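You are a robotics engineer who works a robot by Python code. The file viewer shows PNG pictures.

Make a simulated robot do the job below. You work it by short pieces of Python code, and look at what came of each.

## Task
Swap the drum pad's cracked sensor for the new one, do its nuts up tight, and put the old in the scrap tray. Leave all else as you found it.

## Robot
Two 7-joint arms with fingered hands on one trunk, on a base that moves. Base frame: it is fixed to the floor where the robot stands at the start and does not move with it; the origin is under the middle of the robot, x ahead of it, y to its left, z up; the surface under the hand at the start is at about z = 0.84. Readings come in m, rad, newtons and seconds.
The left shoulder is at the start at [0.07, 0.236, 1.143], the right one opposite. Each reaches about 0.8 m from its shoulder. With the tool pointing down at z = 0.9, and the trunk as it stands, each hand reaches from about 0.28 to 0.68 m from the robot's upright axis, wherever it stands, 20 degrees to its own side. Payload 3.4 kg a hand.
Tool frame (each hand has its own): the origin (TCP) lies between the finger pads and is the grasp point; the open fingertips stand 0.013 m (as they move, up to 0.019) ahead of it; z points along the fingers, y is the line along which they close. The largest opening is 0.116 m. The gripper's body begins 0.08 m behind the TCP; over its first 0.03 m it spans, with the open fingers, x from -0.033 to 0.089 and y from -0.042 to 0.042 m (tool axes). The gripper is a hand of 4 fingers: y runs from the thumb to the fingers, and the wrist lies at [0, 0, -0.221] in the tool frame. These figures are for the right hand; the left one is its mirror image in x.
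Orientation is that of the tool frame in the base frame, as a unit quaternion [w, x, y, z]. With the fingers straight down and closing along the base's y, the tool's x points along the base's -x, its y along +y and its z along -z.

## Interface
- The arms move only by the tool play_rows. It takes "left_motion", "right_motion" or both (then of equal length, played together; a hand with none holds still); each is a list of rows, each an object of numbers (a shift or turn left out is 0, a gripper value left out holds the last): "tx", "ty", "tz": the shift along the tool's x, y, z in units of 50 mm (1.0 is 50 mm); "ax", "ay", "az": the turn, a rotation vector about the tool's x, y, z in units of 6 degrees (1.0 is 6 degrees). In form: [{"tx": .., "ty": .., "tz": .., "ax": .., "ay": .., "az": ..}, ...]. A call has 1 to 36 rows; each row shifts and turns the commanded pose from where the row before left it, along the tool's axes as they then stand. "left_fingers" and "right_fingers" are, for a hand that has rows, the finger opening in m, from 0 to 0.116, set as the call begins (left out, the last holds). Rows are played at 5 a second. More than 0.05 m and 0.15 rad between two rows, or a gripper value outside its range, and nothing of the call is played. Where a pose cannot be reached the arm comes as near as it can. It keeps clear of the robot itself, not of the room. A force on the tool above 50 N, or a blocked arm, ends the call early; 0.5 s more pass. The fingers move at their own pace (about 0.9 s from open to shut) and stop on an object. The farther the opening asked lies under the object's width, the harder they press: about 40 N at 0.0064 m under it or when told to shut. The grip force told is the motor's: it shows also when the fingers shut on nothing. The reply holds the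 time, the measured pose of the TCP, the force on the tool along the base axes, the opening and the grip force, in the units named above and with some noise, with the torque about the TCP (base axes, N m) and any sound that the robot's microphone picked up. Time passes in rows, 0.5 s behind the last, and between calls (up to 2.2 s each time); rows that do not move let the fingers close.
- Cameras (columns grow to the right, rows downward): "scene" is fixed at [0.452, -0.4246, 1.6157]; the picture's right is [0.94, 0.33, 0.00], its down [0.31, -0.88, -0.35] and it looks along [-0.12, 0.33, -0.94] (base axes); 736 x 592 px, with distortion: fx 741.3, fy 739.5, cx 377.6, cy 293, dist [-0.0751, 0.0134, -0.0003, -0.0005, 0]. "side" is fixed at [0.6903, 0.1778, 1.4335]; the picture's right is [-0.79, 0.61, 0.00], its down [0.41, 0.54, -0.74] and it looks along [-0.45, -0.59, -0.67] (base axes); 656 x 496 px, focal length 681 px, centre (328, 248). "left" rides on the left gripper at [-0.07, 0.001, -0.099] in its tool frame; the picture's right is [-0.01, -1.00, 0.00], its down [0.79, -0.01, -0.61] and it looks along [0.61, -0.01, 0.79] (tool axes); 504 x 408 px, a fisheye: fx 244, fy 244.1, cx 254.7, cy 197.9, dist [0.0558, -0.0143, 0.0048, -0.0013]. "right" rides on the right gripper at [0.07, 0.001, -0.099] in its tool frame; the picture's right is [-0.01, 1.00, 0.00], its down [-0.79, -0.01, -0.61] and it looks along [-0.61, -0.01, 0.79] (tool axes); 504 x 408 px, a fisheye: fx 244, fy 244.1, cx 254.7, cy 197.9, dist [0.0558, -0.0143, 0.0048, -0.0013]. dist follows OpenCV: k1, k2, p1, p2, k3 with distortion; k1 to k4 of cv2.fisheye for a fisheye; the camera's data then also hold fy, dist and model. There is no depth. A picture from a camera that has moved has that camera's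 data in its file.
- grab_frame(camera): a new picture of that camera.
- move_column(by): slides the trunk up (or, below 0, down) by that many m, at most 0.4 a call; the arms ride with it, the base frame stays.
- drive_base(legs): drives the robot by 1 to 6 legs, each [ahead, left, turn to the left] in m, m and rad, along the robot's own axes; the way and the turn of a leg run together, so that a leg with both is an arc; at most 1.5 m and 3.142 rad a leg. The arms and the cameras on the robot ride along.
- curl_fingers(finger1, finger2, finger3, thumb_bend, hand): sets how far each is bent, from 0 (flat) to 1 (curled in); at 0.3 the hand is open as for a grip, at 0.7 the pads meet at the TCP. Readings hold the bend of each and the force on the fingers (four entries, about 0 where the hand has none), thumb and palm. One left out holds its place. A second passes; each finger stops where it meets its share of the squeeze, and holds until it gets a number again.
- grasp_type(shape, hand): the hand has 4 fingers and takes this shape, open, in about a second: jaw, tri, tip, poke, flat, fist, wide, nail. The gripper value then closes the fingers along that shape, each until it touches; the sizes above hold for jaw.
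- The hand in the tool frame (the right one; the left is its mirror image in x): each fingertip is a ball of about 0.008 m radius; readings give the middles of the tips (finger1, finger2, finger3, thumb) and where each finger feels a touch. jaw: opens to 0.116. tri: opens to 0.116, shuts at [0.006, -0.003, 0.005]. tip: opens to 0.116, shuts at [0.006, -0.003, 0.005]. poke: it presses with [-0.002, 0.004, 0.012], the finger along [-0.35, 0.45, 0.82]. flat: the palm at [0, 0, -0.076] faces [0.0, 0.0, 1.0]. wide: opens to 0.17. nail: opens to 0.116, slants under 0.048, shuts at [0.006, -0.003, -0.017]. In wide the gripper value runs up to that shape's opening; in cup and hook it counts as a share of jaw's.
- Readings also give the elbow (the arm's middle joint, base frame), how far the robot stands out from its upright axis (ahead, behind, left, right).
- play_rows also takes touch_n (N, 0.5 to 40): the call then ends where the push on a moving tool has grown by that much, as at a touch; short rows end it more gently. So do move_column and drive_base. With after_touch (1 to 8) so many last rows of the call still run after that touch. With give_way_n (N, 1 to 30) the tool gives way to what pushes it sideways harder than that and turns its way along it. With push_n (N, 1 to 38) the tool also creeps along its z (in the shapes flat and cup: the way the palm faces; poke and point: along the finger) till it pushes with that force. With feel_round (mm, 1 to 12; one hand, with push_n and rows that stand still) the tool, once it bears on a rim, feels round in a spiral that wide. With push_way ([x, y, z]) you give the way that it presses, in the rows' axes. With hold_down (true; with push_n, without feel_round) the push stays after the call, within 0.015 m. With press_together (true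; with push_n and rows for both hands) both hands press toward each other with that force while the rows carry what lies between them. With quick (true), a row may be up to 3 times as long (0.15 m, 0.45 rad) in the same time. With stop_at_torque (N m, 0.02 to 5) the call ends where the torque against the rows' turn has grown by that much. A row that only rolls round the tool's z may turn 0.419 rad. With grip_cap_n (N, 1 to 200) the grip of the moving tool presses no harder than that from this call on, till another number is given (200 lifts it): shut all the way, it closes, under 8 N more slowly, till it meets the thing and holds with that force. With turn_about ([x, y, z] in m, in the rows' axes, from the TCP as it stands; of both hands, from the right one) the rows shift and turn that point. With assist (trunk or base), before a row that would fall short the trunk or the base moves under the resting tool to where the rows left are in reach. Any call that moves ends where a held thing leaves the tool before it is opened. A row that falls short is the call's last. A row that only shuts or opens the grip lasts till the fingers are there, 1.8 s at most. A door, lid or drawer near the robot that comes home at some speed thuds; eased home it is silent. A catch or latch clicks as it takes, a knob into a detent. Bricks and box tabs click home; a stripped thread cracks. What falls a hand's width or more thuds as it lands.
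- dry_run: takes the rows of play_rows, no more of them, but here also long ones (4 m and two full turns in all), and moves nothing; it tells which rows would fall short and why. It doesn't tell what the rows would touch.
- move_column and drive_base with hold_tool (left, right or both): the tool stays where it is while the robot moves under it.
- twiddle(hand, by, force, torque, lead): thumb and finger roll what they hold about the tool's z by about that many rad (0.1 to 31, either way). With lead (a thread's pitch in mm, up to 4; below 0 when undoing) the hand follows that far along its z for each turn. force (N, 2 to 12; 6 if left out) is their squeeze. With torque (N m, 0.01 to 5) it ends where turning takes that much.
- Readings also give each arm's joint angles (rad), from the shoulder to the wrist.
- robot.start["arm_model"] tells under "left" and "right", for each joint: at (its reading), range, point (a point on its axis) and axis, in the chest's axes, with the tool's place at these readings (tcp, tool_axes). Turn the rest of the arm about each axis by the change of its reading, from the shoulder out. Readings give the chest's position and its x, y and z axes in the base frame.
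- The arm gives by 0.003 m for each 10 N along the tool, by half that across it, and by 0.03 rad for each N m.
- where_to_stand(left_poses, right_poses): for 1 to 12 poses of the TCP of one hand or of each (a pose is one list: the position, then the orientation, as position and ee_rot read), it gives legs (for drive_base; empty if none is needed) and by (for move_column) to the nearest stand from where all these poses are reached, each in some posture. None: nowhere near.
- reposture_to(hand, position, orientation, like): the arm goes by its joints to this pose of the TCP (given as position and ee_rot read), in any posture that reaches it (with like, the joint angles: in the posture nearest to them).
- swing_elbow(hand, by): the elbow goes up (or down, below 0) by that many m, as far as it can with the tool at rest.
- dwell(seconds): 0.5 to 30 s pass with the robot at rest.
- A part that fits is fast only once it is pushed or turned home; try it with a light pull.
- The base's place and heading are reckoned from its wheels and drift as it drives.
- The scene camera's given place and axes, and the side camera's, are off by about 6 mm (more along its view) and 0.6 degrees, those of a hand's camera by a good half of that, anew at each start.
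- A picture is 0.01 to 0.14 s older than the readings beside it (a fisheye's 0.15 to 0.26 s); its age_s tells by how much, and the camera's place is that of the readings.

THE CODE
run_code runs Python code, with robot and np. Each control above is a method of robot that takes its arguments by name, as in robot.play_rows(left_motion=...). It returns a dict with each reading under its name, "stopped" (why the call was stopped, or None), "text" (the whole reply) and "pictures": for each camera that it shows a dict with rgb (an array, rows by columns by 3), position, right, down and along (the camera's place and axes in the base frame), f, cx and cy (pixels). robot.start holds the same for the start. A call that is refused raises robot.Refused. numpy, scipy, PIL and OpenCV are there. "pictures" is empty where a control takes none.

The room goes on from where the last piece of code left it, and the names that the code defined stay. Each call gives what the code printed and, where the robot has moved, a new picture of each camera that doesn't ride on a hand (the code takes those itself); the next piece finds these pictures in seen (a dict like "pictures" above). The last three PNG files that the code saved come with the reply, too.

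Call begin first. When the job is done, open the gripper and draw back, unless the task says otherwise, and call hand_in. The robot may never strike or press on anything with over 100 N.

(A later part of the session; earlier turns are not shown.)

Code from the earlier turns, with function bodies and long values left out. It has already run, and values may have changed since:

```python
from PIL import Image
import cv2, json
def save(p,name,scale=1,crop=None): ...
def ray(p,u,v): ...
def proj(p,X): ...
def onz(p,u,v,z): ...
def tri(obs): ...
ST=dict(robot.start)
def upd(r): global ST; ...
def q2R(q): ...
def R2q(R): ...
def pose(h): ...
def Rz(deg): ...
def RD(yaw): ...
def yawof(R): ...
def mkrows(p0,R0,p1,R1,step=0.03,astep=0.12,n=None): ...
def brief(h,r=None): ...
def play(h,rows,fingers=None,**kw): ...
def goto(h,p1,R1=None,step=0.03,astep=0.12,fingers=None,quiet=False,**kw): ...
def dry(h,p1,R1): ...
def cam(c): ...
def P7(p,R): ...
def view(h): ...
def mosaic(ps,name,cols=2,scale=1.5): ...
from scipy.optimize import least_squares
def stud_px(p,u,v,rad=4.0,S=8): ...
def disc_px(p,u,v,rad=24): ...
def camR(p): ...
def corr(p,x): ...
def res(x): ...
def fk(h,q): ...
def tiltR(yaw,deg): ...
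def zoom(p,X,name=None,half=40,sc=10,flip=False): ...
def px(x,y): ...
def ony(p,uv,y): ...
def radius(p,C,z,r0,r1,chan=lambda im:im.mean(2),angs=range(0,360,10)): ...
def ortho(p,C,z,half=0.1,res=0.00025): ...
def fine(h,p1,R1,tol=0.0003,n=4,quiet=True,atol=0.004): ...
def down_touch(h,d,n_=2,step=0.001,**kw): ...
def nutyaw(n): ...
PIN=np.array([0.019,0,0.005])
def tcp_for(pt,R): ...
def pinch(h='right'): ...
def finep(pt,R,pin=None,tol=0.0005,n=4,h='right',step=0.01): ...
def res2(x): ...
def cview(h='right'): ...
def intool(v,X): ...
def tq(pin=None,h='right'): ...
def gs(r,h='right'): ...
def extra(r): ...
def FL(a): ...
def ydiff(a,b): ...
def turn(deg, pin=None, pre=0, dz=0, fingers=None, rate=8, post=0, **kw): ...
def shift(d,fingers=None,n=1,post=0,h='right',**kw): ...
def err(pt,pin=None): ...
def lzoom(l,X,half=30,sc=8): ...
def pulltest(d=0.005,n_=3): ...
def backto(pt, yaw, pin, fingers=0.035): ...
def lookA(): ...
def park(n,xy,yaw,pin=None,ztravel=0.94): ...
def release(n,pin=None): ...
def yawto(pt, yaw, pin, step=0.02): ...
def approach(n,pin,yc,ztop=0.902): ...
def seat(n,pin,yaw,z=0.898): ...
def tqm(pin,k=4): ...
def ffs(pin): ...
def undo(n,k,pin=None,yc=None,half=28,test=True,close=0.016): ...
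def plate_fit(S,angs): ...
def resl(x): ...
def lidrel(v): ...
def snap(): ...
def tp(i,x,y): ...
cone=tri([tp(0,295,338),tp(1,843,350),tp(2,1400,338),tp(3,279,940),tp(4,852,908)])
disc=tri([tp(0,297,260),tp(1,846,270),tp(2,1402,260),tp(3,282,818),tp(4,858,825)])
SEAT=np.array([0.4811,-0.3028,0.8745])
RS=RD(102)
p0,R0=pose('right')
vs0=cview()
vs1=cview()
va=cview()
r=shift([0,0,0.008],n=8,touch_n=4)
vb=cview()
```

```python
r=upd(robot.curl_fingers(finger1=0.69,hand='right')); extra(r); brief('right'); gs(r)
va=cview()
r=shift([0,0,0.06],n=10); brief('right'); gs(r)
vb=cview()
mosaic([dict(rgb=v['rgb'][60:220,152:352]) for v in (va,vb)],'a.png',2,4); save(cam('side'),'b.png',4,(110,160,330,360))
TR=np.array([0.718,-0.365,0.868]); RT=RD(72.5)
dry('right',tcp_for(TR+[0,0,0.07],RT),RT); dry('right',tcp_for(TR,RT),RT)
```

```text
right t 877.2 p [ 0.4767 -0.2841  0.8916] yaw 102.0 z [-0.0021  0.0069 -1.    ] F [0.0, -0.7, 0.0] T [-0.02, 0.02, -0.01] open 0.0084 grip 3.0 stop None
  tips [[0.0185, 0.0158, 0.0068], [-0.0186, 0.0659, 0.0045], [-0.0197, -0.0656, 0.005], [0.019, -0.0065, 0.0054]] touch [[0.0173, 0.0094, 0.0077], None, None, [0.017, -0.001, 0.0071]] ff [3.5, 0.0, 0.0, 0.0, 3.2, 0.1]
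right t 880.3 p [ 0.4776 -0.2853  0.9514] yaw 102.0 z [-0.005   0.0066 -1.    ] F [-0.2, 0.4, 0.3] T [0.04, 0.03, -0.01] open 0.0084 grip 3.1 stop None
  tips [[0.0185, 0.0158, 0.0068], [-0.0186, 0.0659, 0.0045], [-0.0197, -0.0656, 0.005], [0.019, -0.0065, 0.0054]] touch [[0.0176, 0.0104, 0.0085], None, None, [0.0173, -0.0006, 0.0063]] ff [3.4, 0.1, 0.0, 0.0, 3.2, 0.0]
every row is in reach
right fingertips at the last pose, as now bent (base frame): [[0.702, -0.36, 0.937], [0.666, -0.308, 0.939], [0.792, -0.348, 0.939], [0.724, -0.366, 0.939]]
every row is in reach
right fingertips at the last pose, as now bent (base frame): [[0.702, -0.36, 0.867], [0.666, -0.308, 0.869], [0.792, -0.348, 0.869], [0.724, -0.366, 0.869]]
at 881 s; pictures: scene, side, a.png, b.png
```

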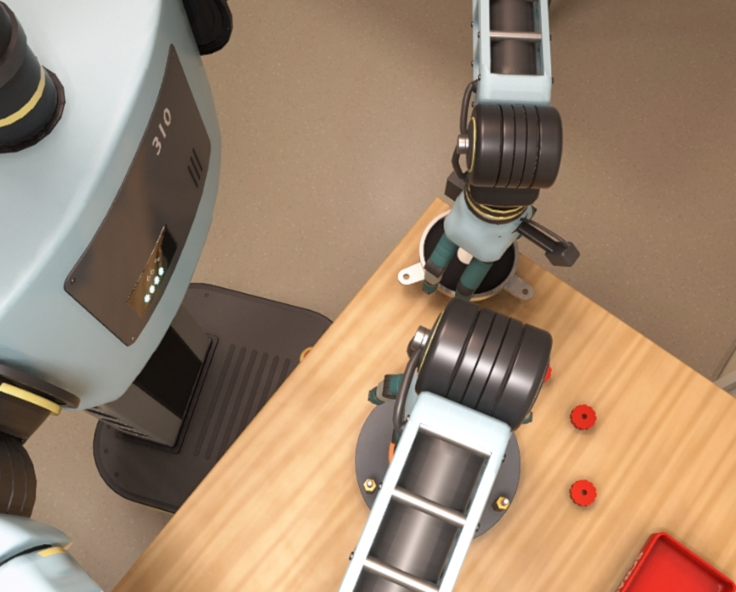

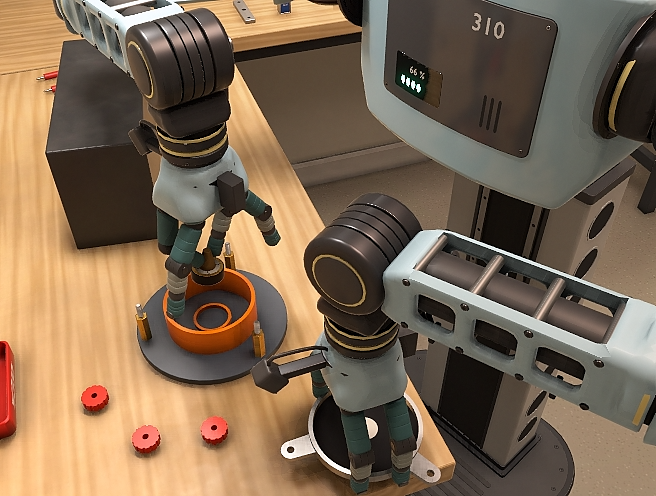

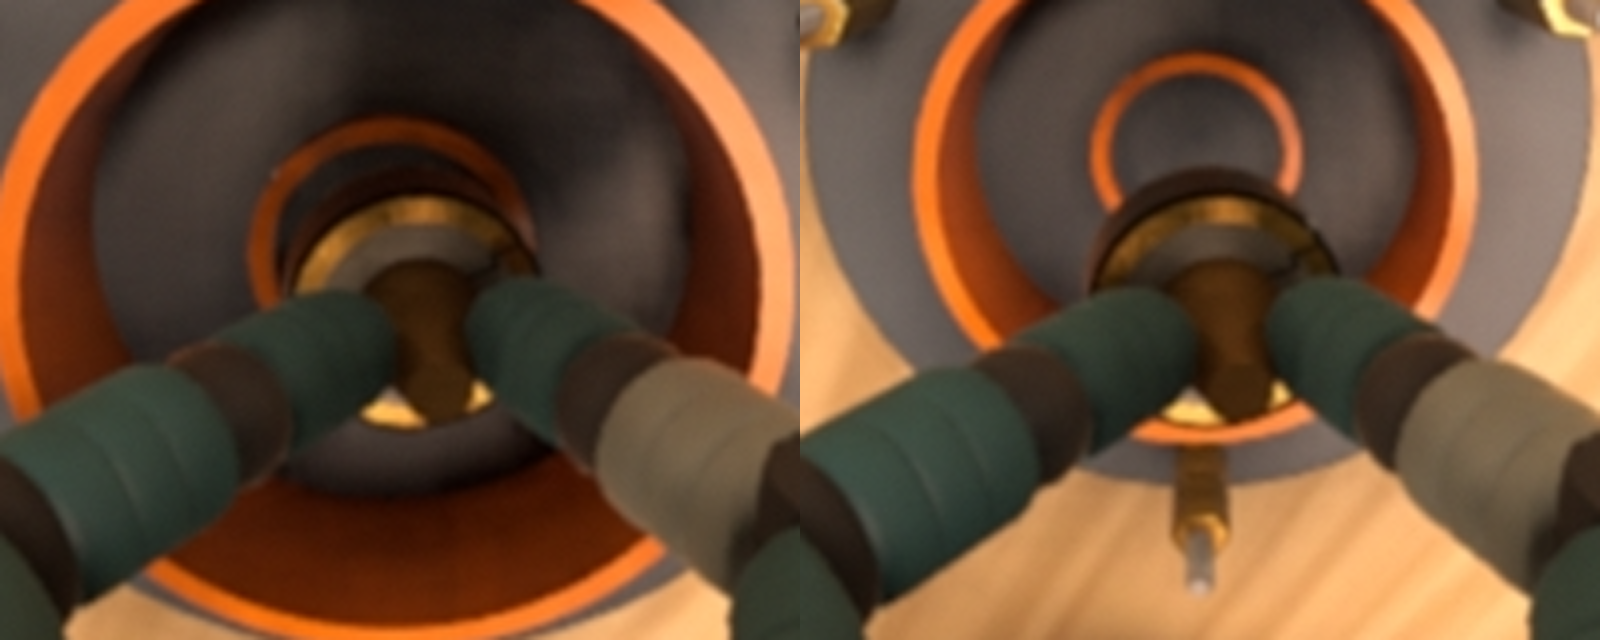

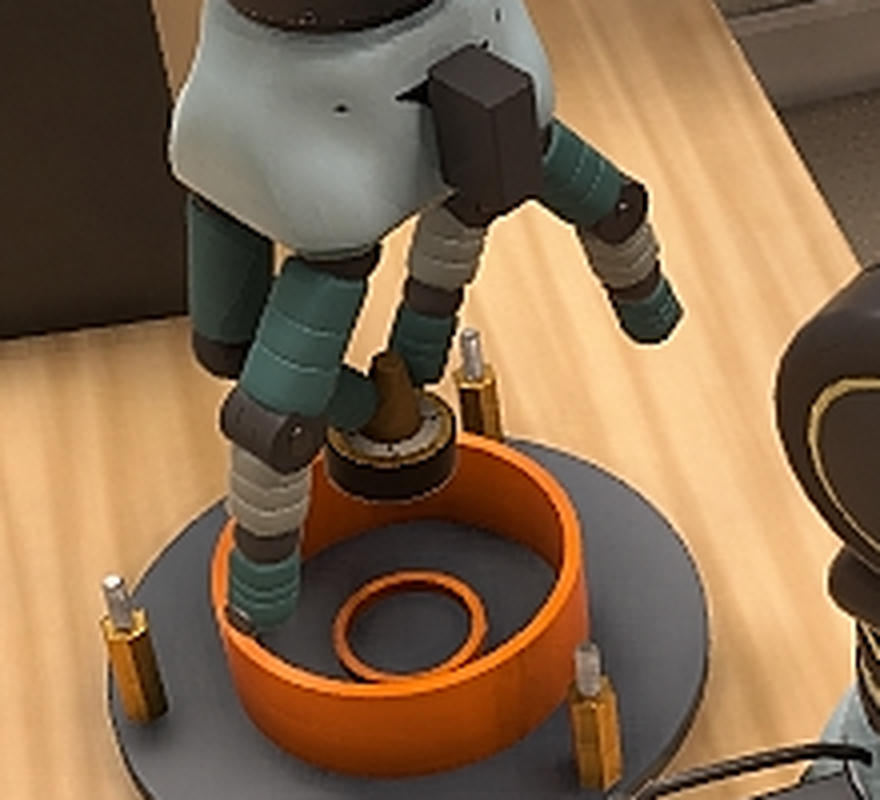

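```python
TR=np.array([0.724,-0.363,0.868])
r=goto('right',tcp_for(TR+[0,0,0.078],RT),RT,step=0.012,astep=0.05); gs(r)
v=cview(); save(v,'a.png',2); Image.fromarray(ortho(v,[0.729,-0.365],0.865,0.1,0.00025)).save('b.png'); print(ST['right_joint angles'],ST['right_elbow'])
```

```text
right t 885.9 p [ 0.7318 -0.3444  0.9539] yaw 72.8 z [ 0.0016  0.0012 -1.    ] F [-0.6, 0.2, -0.1] T [-0.01, 0.04, 0.01] open 0.0083 grip 2.4 stop None
  tips [[0.0185, 0.0158, 0.0068], [-0.0186, 0.0659, 0.0045], [-0.0197, -0.0656, 0.005], [0.019, -0.0065, 0.0054]] touch [[0.0185, 0.0101, 0.0082], None, None, [0.0172, -0.0006, 0.0073]] ff [3.2, 0.0, 0.1, 0.0, 3.0, 0.1]
[1.6, 0.227, -1.478, 0.709, -1.63, 1.651, 0.867] [0.4559, -0.4807, 1.1502]
at 886 s; pictures: scene, side, a.png, b.png
```

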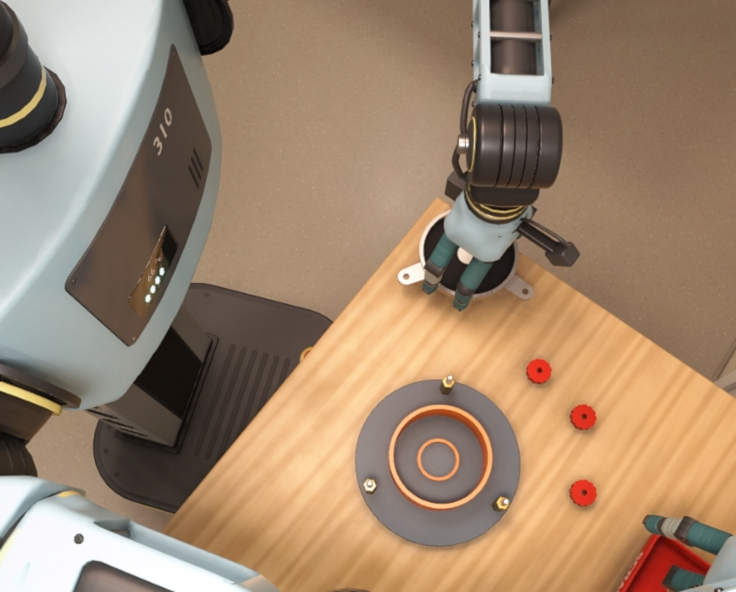

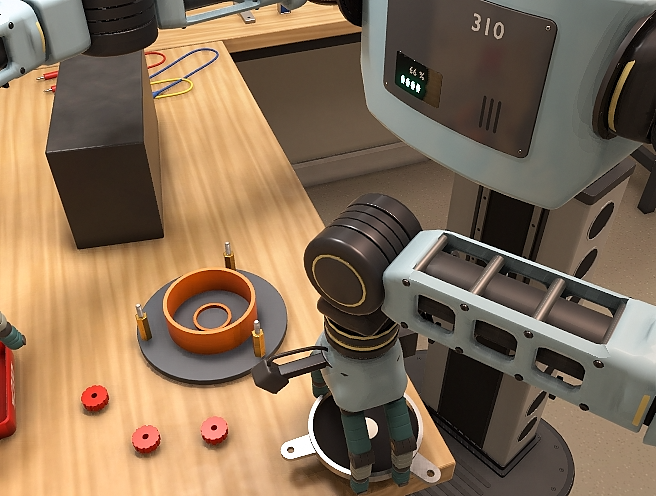

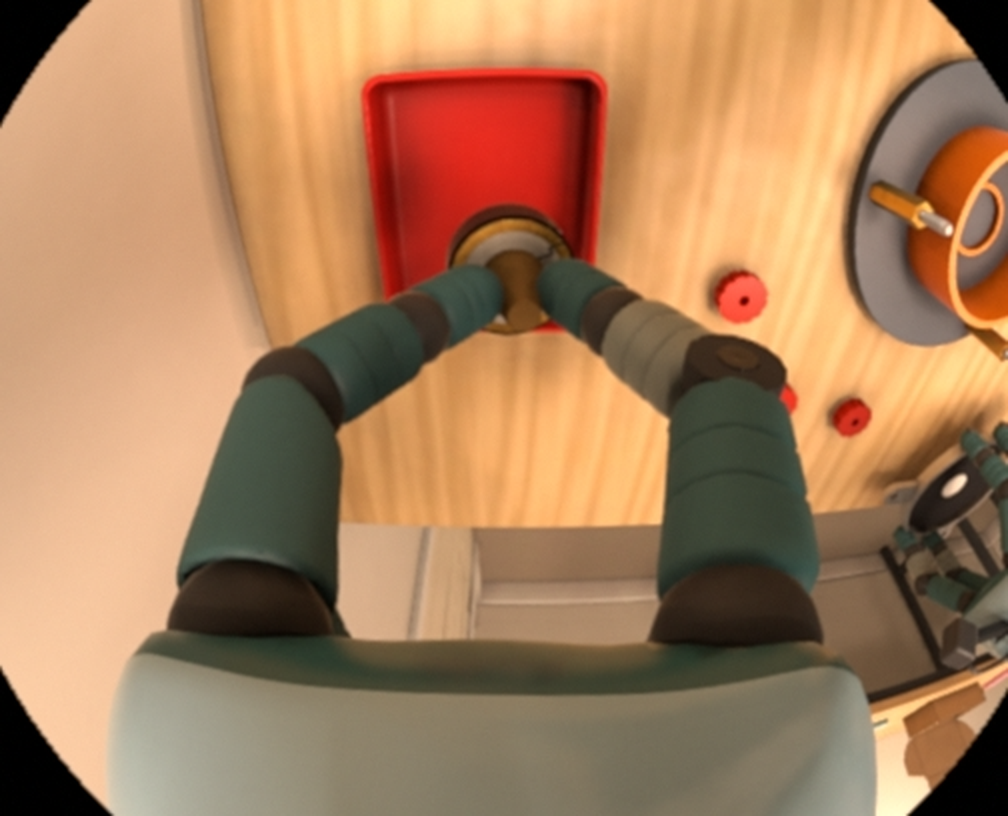

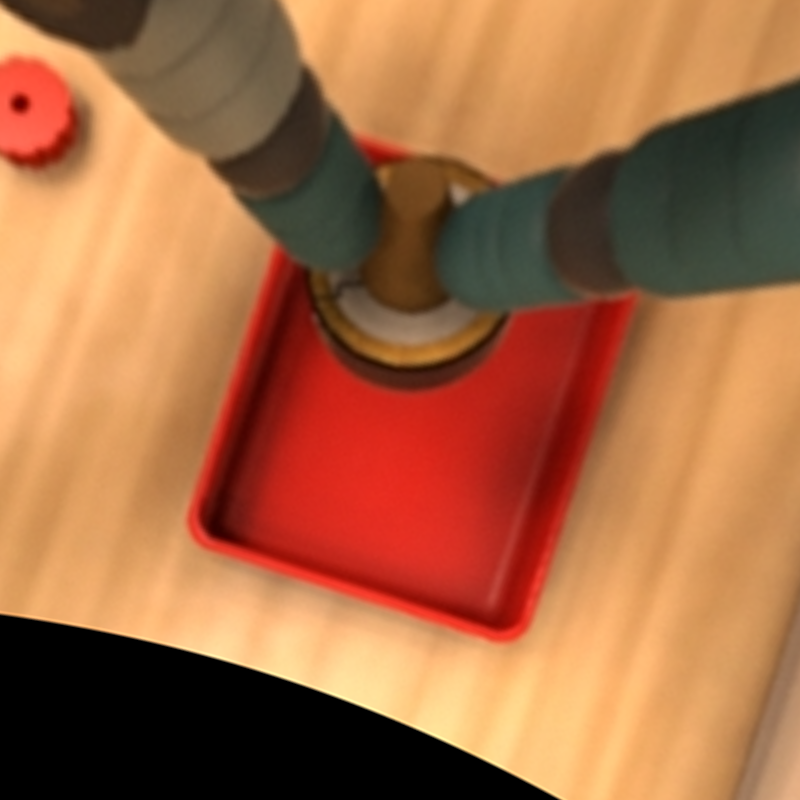

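```python
TR=np.array([0.734,-0.363,0.868])
r=goto('right',tcp_for(TR+[0,0,0.025],RT),RT,step=0.01); gs(r)
r=down_touch('right',0.035,1.5,step=0.0015); brief('right'); gs(r); print(pinch())
v=cview(); save(v,'a.png',2)
```

```text
right t 889.1 p [ 0.7384 -0.346   0.8966] yaw 72.2 z [-0.0004 -0.0028 -1.    ] F [0.0, 0.1, -0.6] T [-0.01, -0.02, 0.0] open 0.0083 grip 3.1 stop None
  tips [[0.0185, 0.0158, 0.0068], [-0.0186, 0.0659, 0.0045], [-0.0197, -0.0656, 0.005], [0.019, -0.0065, 0.0054]] touch [[0.0178, 0.0104, 0.0075], None, None, [0.0171, -0.0006, 0.0066]] ff [3.2, 0.0, 0.0, 0.0, 3.0, 0.1]
  >> stopped in row 15 (right hand): the force on the tool changed by as much as was asked; the commanded pose now lies on the row's line, as far along as the tool got
right t 892.7 p [ 0.7379 -0.3451  0.8773] yaw 72.2 z [-0.0004 -0.0028 -1.    ] F [-0.6, 0.2, -0.4] T [-0.02, 0.03, 0.01] open 0.0082 grip 4.0 stop stopped in row 15 (right hand): the force on the tool changed by as much as was asked; the commanded pose now lies on the row's line, as far along as the tool got
  tips [[0.0185, 0.0158, 0.0068], [-0.0186, 0.0659, 0.0045], [-0.0197, -0.0656, 0.005], [0.019, -0.0065, 0.0054]] touch [[0.0165, 0.0102, 0.0075], None, None, [0.0164, -0.0012, 0.0065]] ff [3.2, 0.0, 0.0, 0.0, 3.0, 0.1]
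[ 0.7321 -0.3632  0.8724]
at 893 s; pictures: scene, side, a.png
```

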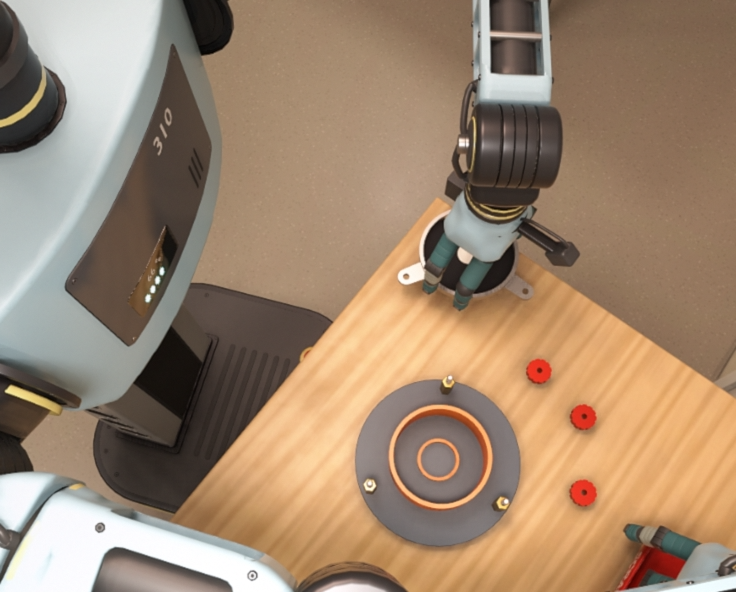

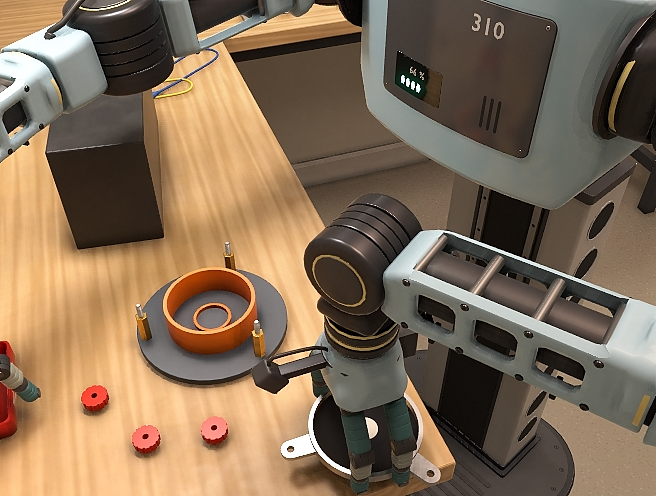

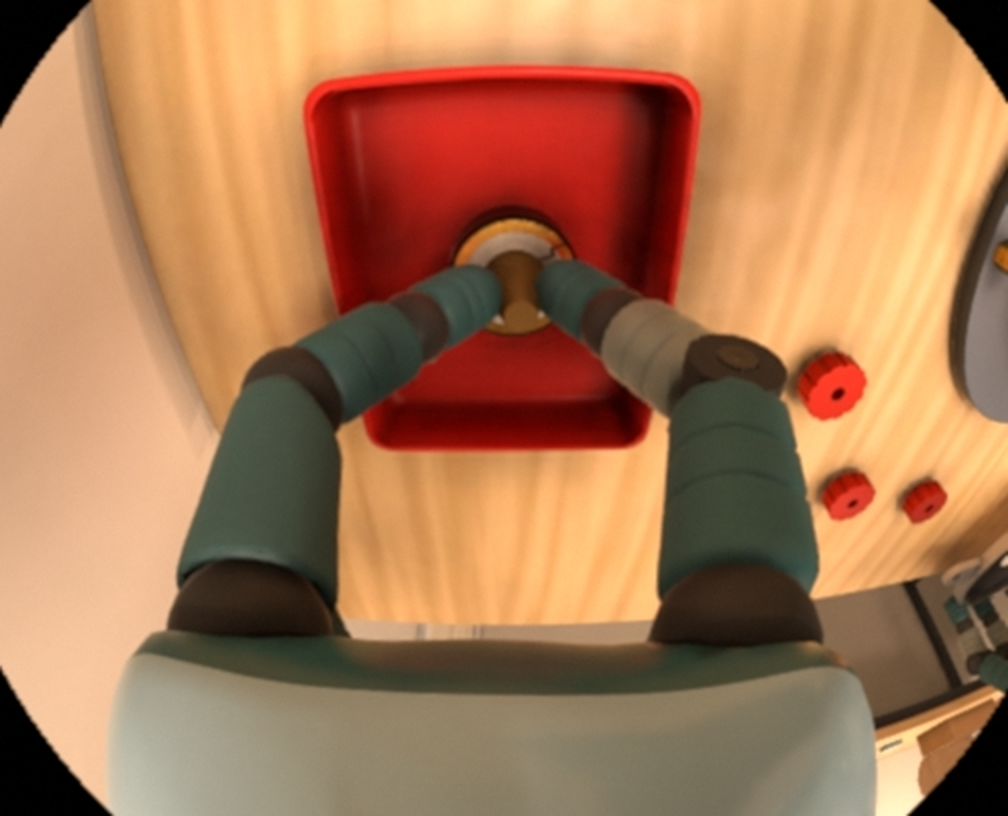

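```python
r=upd(robot.curl_fingers(finger1=0.60,thumb_bend=0.60,hand='right')); extra(r); upd(robot.dwell(seconds=0.5)); gs(r)
shift([0,0,0.03],n=5); shift([-0.01,0,0.05],n=4)
v1=cview()
NS=np.array([0.705,-0.5825,0.8655])
goto('right',tcp_for(NS+[0,0,0.085],RD(90)),RD(90),step=0.02); print(ST['right_elbow'])
r=upd(robot.swing_elbow(hand='right',by=0.06)); extra(r); print(ST['right_elbow'],ST['right_joint angles'])
v2=cview()
dry('right',tcp_for(NS,RD(90)),RD(90))
mosaic([v1,v2],'a.png')
```

```text
tips [[0.0194, 0.0223, 0.0057], [-0.0186, 0.0659, 0.0045], [-0.0197, -0.0656, 0.005], [0.018, -0.0216, 0.0054]] touch None ff [0.0, 0.1, 0.0, 0.0, 0.1, 0.0]
right t 901.7 p [ 0.7063 -0.563   0.9565] yaw 90.1 z [-0.0014  0.0014 -1.    ] F [-0.2, -0.2, -0.2] T [0.0, -0.02, 0.01] open 0.0295 grip 0.1 stop None
[0.4112, -0.6274, 1.1481]
[0.4028, -0.6192, 1.2045] [1.918, 0.74, -2.103, 1.019, -1.199, 1.463, 0.276]
every row is in reach
right fingertips at the last pose, as now bent (base frame): [[0.683, -0.583, 0.865], [0.639, -0.545, 0.864], [0.771, -0.545, 0.865], [0.727, -0.582, 0.865]]
at 903 s; pictures: scene, side, a.png
```

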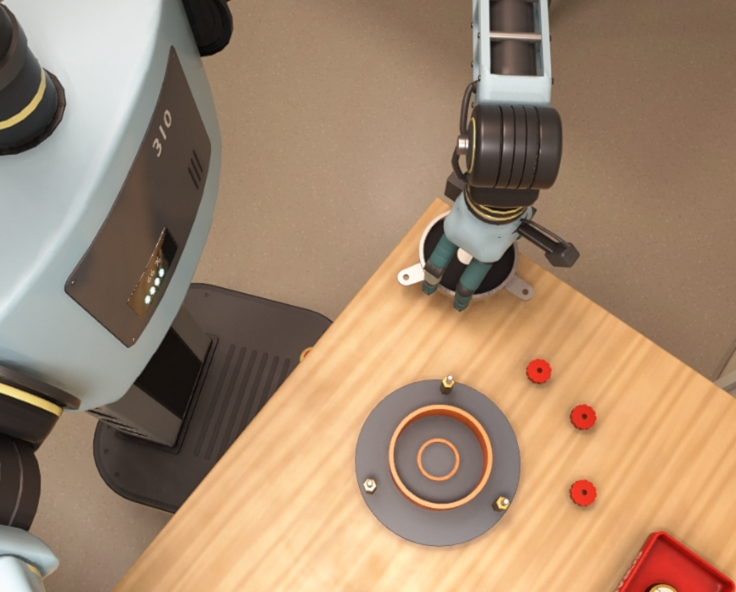

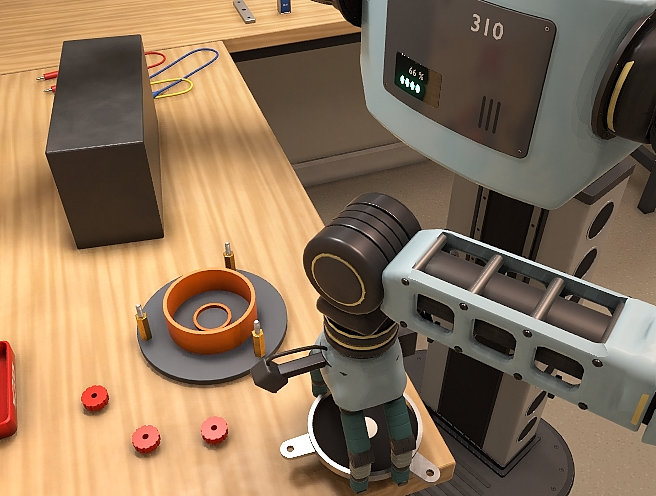

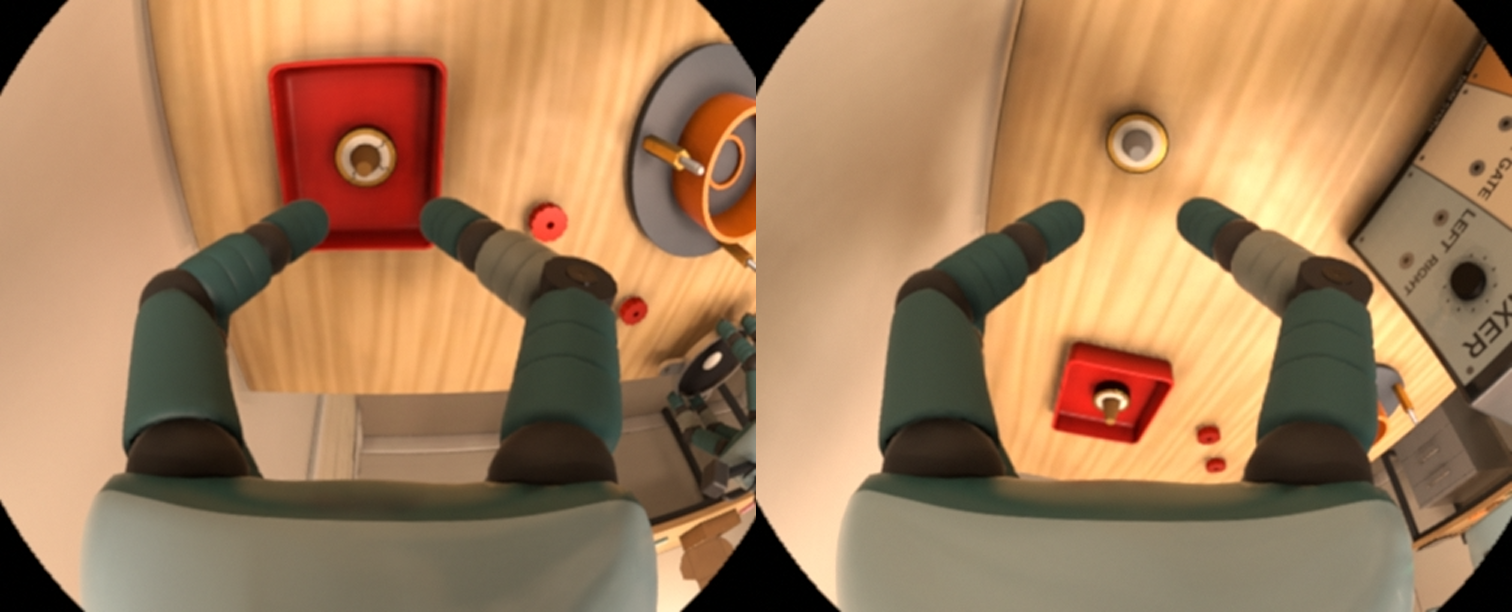

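```python
def blob_ctr(p,C,z,score,half=0.03,res=0.0002,rmax=0.02):
    im=ortho(p,C,z,half,res).astype(np.float32); n=im.shape[0]; yy,xx=np.mgrid[:n,:n]
    m=score(im)&(np.hypot(xx-n/2,yy-n/2)*res<rmax)
    return im,m
def ringfit(p,C,z,r0,r1,chan,sign,angs=range(0,360,10),show=None):
    C=np.array(C,float)
    for it in range(3):
        rs,pr=radius(p,C,z,r0,r1,chan,angs)
        g=sign*np.gradient(cv2.GaussianBlur(pr,(9,1),2),axis=1); k=g[:,2:-2].argmax(1)+2; r=rs[k]
        a=np.radians(np.array(list(angs))); A=np.c_[np.ones(len(a)),np.cos(a),np.sin(a)]
        s=least_squares(lambda x:A@x-r,[np.median(r),0,0],loss='soft_l1',f_scale=0.0002,x_scale=0.001)
        C[:2]+=s.x[1:]
    return C[:2].round(4),round(float(s.x[0]),4),round(float(np.median(abs(s.fun))),5)
blue=lambda im:im[...,2]
RN=RD(90)
r=upd(robot.grasp_type(shape='tip',hand='right')); play('right',[{}]*3,fingers=0.028)
goto('right',tcp_for(NS+[0,0,0.03],RN),RN,step=0.012,quiet=True)
v=cview(); c=ringfit(v,[0.706,-0.581,0],0.854,0.0105,0.016,blue,-1); print(c,ST['right_elbow'])
Image.fromarray(ortho(v,c[0],0.854,0.03,0.0001)).save('a.png')
NS[:2]=c[0]
print(finep(NS+[0,0,0.022],RN,PIN,tol=0.0007,n=3))
p0,R0=pose('right'); r=play('right',mkrows(p0,R0,tcp_for(NS,RN),RN,0.002),touch_n=3); brief('right')
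print(finep(NS,RN,PIN,tol=0.0007,n=3))
v=cview(); c=ringfit(v,NS,0.854,0.0105,0.016,blue,-1,[a for a in range(190,360,10)]+[20,160,30,150,40,140]); print(c,intool(v,np.r_[c[0],NS[2]]),ST['right_elbow'])
save(v,'b.png',4,(152,60,352,220))
```

```text
(array([ 0.7062, -0.584 ]), 0.0135, 6e-05) [0.4073, -0.6221, 1.1825]
[-0.4158  1.6142 -0.8536]
right t 913.3 p [ 0.706  -0.565   0.8725] yaw 90.0 z [ 0.0028 -0.0028 -1.    ] F [0.4, -0.1, 0.2] T [0.02, -0.01, -0.01] open 0.0279 grip 0.0 stop None
[-0.4392 -0.621   0.2807]
(array([ 0.7044, -0.5826]), 0.0136, 2e-05) [0.0181 0.0011 0.0036] [0.4119, -0.62, 1.1693]
at 917 s; pictures: scene, side, a.png, b.png
```

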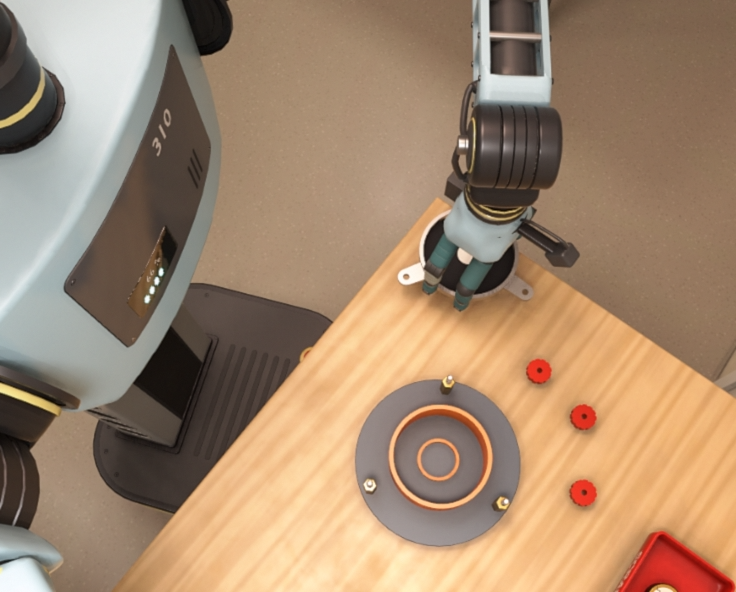

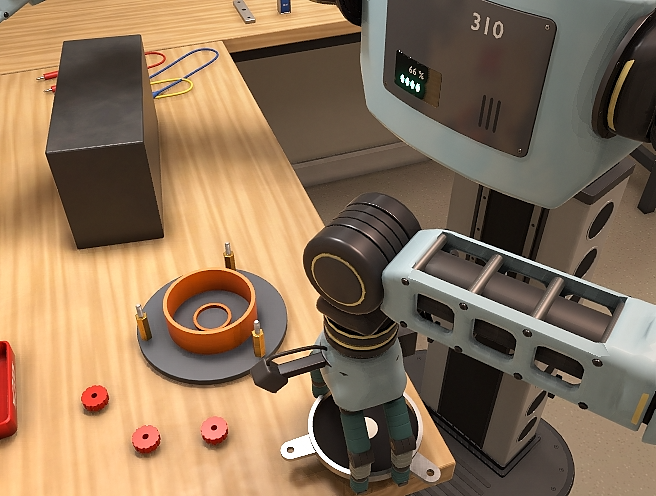

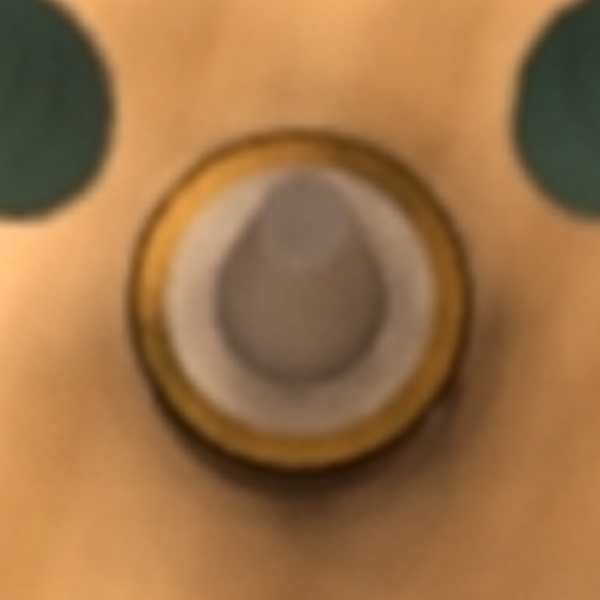

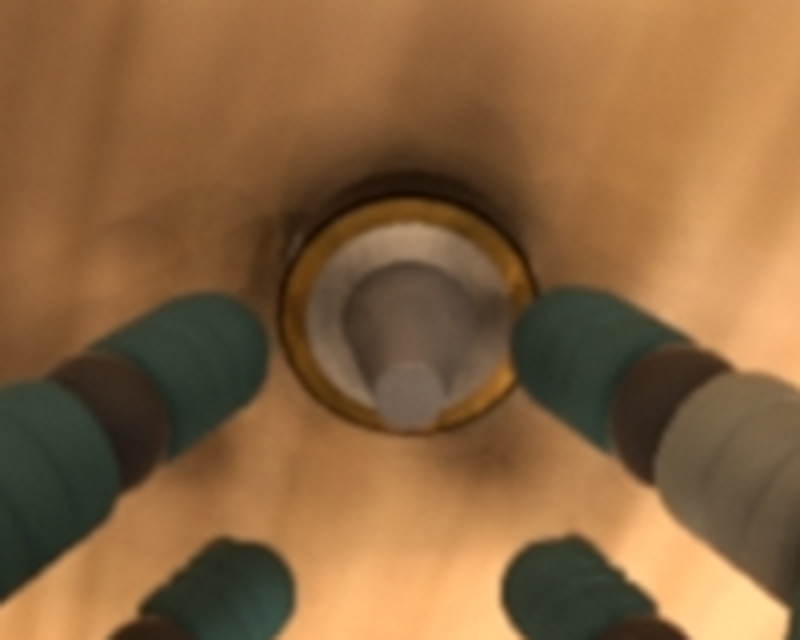

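```python
from PIL import ImageDraw
def overlay(v,tips,crop,sc,extra_pts=()):
    im=Image.fromarray(v['rgb']).crop(crop).resize(((crop[2]-crop[0])*sc,(crop[3]-crop[1])*sc),Image.BICUBIC); d=ImageDraw.Draw(im)
    tp_,tR=v['tool']
    def P(X): u=proj(v,X); return ((u[0]+0.5-crop[0])*sc,(u[1]+0.5-crop[1])*sc)
    for t in tips:
        X=tp_+tR@np.array(t); w=X-v['position']; w/=np.linalg.norm(w); a=np.cross(w,[1,0,0]); a/=np.linalg.norm(a); b=np.cross(w,a)
        d.line([P(X+0.008*(a*np.cos(k)+b*np.sin(k))) for k in np.linspace(0,6.284,30)],fill=(255,255,0))
    for X in extra_pts:
        x,y=P(X); d.line([(x-6,y),(x+6,y)],fill=(0,255,255)); d.line([(x,y-6),(x,y+6)],fill=(0,255,255))
    return im
print(ST['right_fingertips'])
overlay(v,[(0.019,0.022,0.005),(0.019,-0.022,0.005),(-0.019,0.022,0.005),(-0.019,-0.022,0.005)],(172,90,332,240),7,[np.r_[c[0],0.854],np.r_[c[0],0.8755],np.r_[c[0],0.8655]]).save('a.png')
```

```text
[[0.0196, 0.0214, 0.0048], [-0.0189, 0.0221, 0.0053], [-0.0191, -0.0215, 0.0052], [0.0175, -0.0218, 0.005]]
at 917 s; pictures: a.png
```

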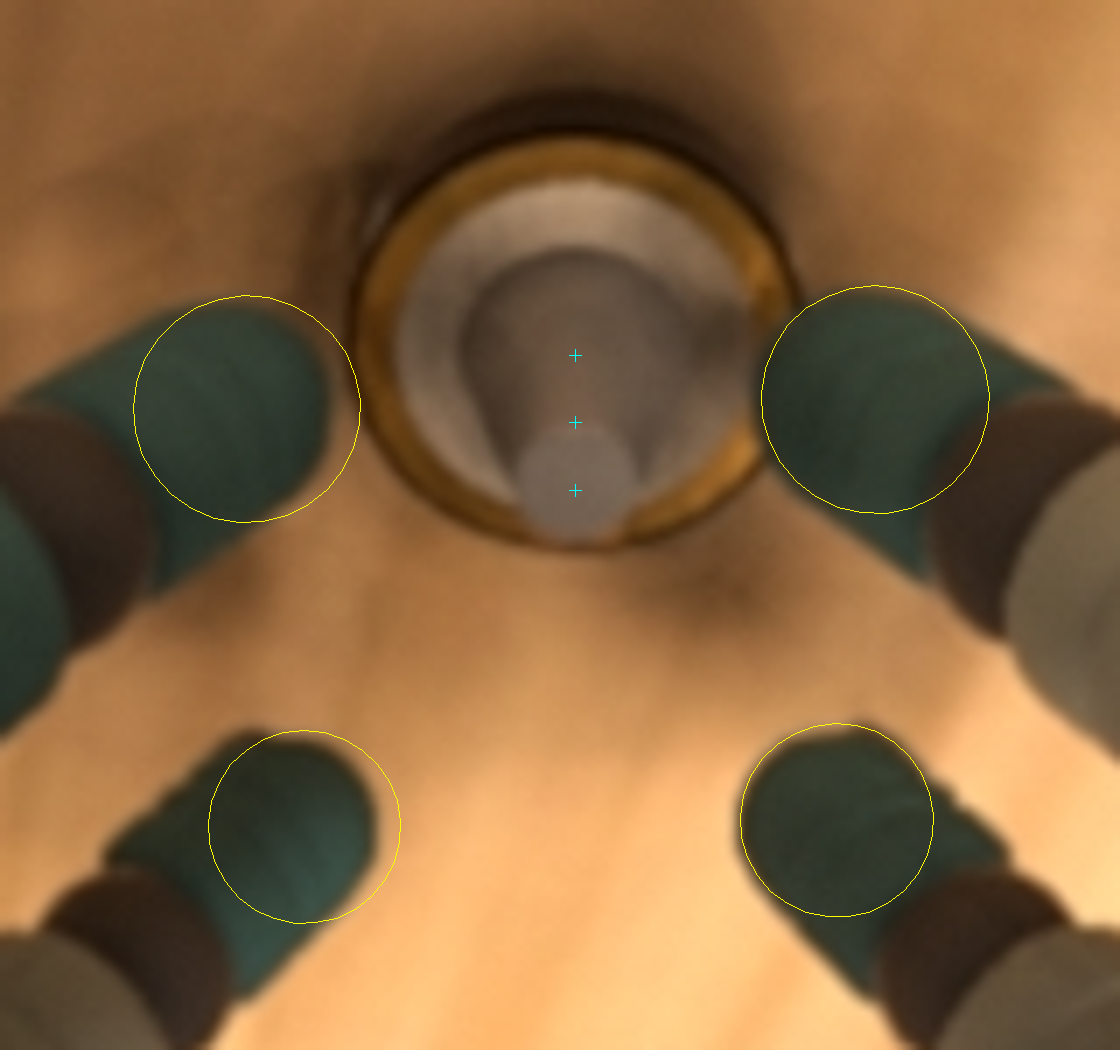

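```python
PINC=np.array([0.0186,-0.0011,0.005])
angs_=[a for a in range(200,350,10)]+[40,140,50,130,210,330]
for i in range(4):
    v=cview(); c=ringfit(v,NS,0.854,0.0105,0.016,blue,-1,angs_); d=intool(v,np.r_[c[0],NS[2]])-PINC; print(c,d*1000)
    if np.linalg.norm(d[:2])<0.0008 and abs(d[2])<0.0012: break
    shift(pose('right')[1]@d*0.8,post=1)
r=play('right',[{}]*8,fingers=0.0,grip_cap_n=8); brief('right'); gs(r)
va=cview()
r=shift([0,0,0.006],n=6); brief('right'); gs(r)
vb=cview()
mosaic([dict(rgb=v['rgb'][60:240,152:352]) for v in (va,vb)],'a.png',2,4)
```

```text
(array([ 0.7044, -0.5825]), 0.0136, 6e-05) [-0.6179  2.1559 -1.4251]
(array([ 0.7046, -0.5825]), 0.0135, 5e-05) [0.2702 2.7618 0.9778]
(array([ 0.7035, -0.583 ]), 0.0135, 9e-05) [-0.0217  1.5594 -0.1217]
(array([ 0.7036, -0.5828]), 0.0136, 9e-05) [-0.7174 -1.0416  0.579 ]
right t 926.0 p [ 0.7024 -0.564   0.8703] yaw 90.0 z [ 0.0014 -0.0071 -1.    ] F [-0.1, 0.1, 1.2] T [0.01, -0.02, 0.02] open 0.0054 grip 7.8 stop None
  tips [[0.0188, 0.0111, 0.0051], [-0.0192, 0.0062, 0.0038], [-0.0193, -0.0058, 0.0035], [0.018, -0.0118, 0.0044]] touch [[0.0178, 0.0059, 0.0061], None, None, [0.0168, -0.0059, 0.0052]] ff [7.4, 0.1, 0.0, 0.0, 7.1, 0.1]
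right t 928.4 p [ 0.7024 -0.5638  0.8756] yaw 90.0 z [ 0.0014 -0.0042 -1.    ] F [-0.3, -0.6, 0.0] T [0.0, -0.03, -0.04] open 0.0046 grip 8.3 stop None
  tips [[0.0188, 0.0111, 0.0051], [-0.0192, 0.0062, 0.0038], [-0.0193, -0.0058, 0.0035], [0.018, -0.0118, 0.0044]] touch [[0.018, 0.0058, 0.0065], None, None, [0.0168, -0.0063, 0.0065]] ff [7.6, 0.0, 0.0, 0.1, 7.6, 0.0]
at 929 s; pictures: scene, side, a.png
```

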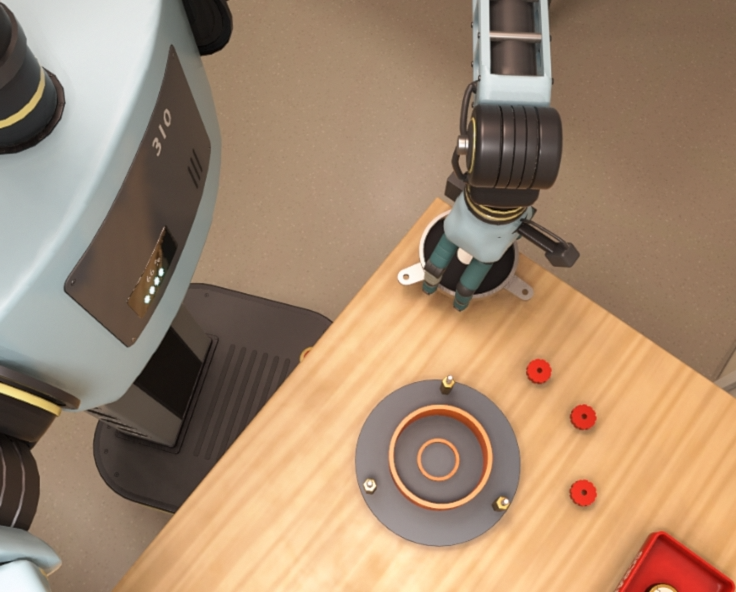

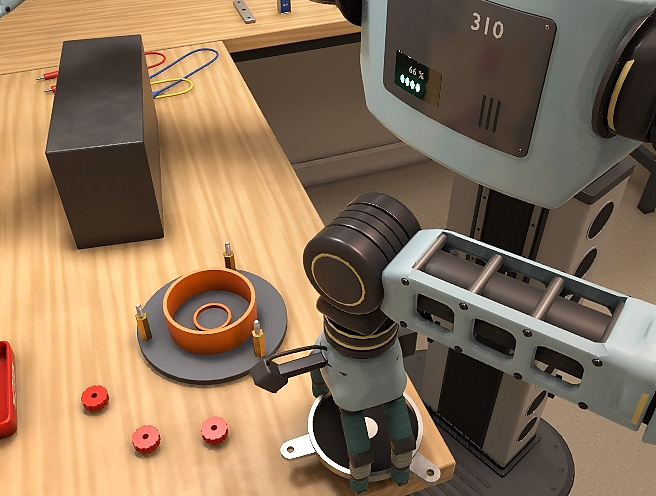

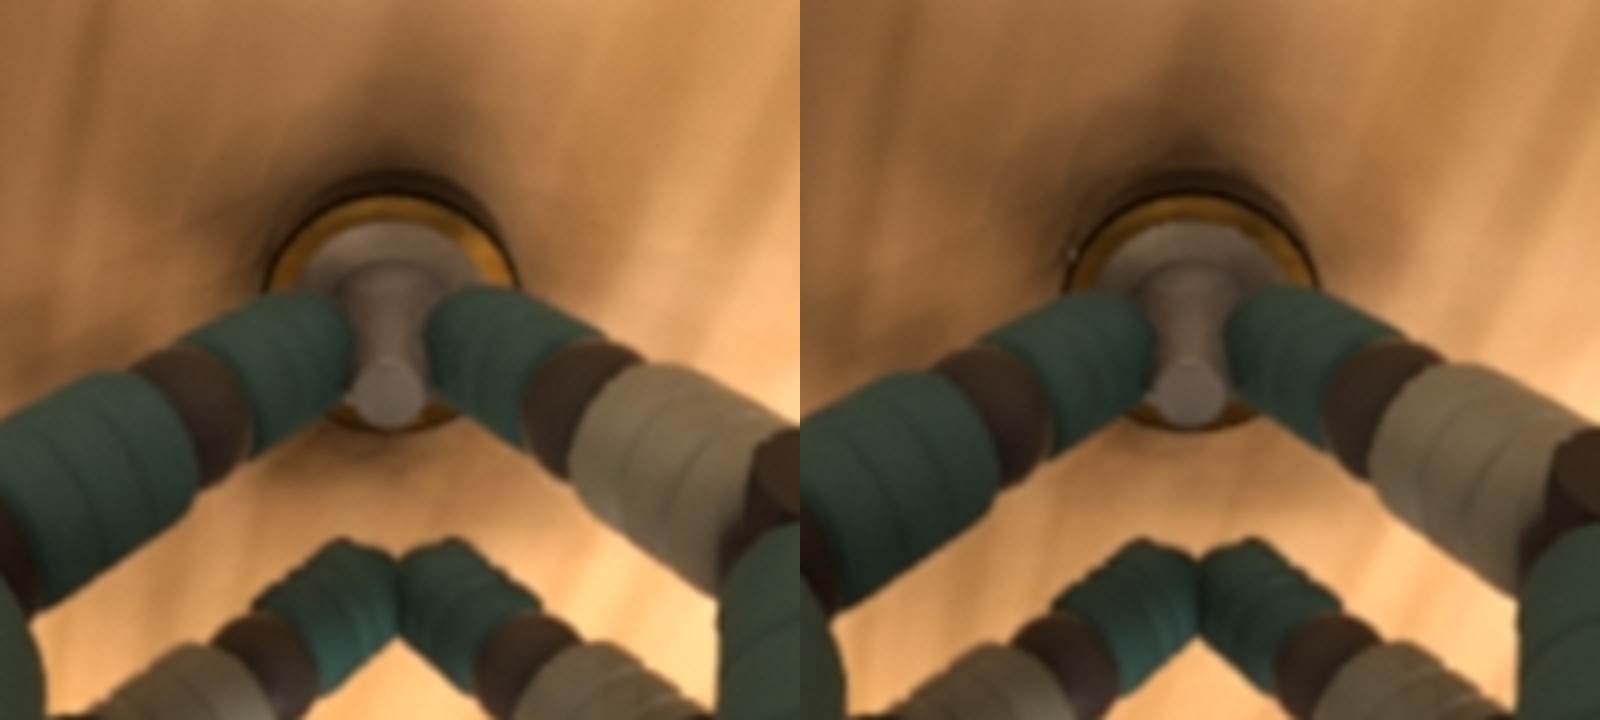

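```python
shift([0,0,-0.003],n=3)
r=upd(robot.curl_fingers(finger2=0.3,finger3=0.3,hand='right')); extra(r); brief('right'); gs(r)
r=upd(robot.dwell(seconds=1.5)); gs(r)
va=cview()
r=shift([0,0,0.01],n=5); brief('right'); gs(r)
vb=cview()
mosaic([dict(rgb=v['rgb'][60:240,152:352]) for v in (va,vb)],'a.png',2,4)
```

```text
right t 931.7 p [ 0.7024 -0.5651  0.8735] yaw 90.0 z [ 0.0014 -0.0042 -1.    ] F [1.2, 0.4, -0.1] T [0.01, 0.01, -0.03] open 0.0076 grip 7.6 stop None
  tips [[0.0188, 0.0111, 0.0051], [-0.0191, 0.021, 0.0082], [-0.0188, -0.0206, 0.0066], [0.018, -0.0118, 0.0044]] touch [[0.0174, 0.0067, 0.0051], None, None, [0.017, -0.006, 0.0062]] ff [7.5, 0.1, 0.0, 0.0, 7.6, 0.0]
  tips [[0.0188, 0.0111, 0.0051], [-0.0191, 0.021, 0.0082], [-0.0188, -0.0206, 0.0066], [0.018, -0.0118, 0.0044]] touch [[0.0182, 0.0067, 0.0069], None, None, [0.0171, -0.0058, 0.0061]] ff [7.6, 0.0, 0.0, 0.0, 7.6, 0.0]
right t 935.3 p [ 0.7026 -0.5645  0.882 ] yaw 90.0 z [ 0.0014 -0.0042 -1.    ] F [0.0, -0.3, 0.3] T [0.02, -0.01, 0.0] open 0.0076 grip 7.5 stop None
  tips [[0.0188, 0.0111, 0.0051], [-0.0191, 0.021, 0.0082], [-0.0188, -0.0206, 0.0066], [0.018, -0.0118, 0.0044]] touch [[0.0177, 0.0055, 0.0059], None, None, [0.0179, -0.0057, 0.0062]] ff [7.6, 0.0, 0.1, 0.0, 7.6, 0.0]
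at 936 s; pictures: scene, side, a.png
```

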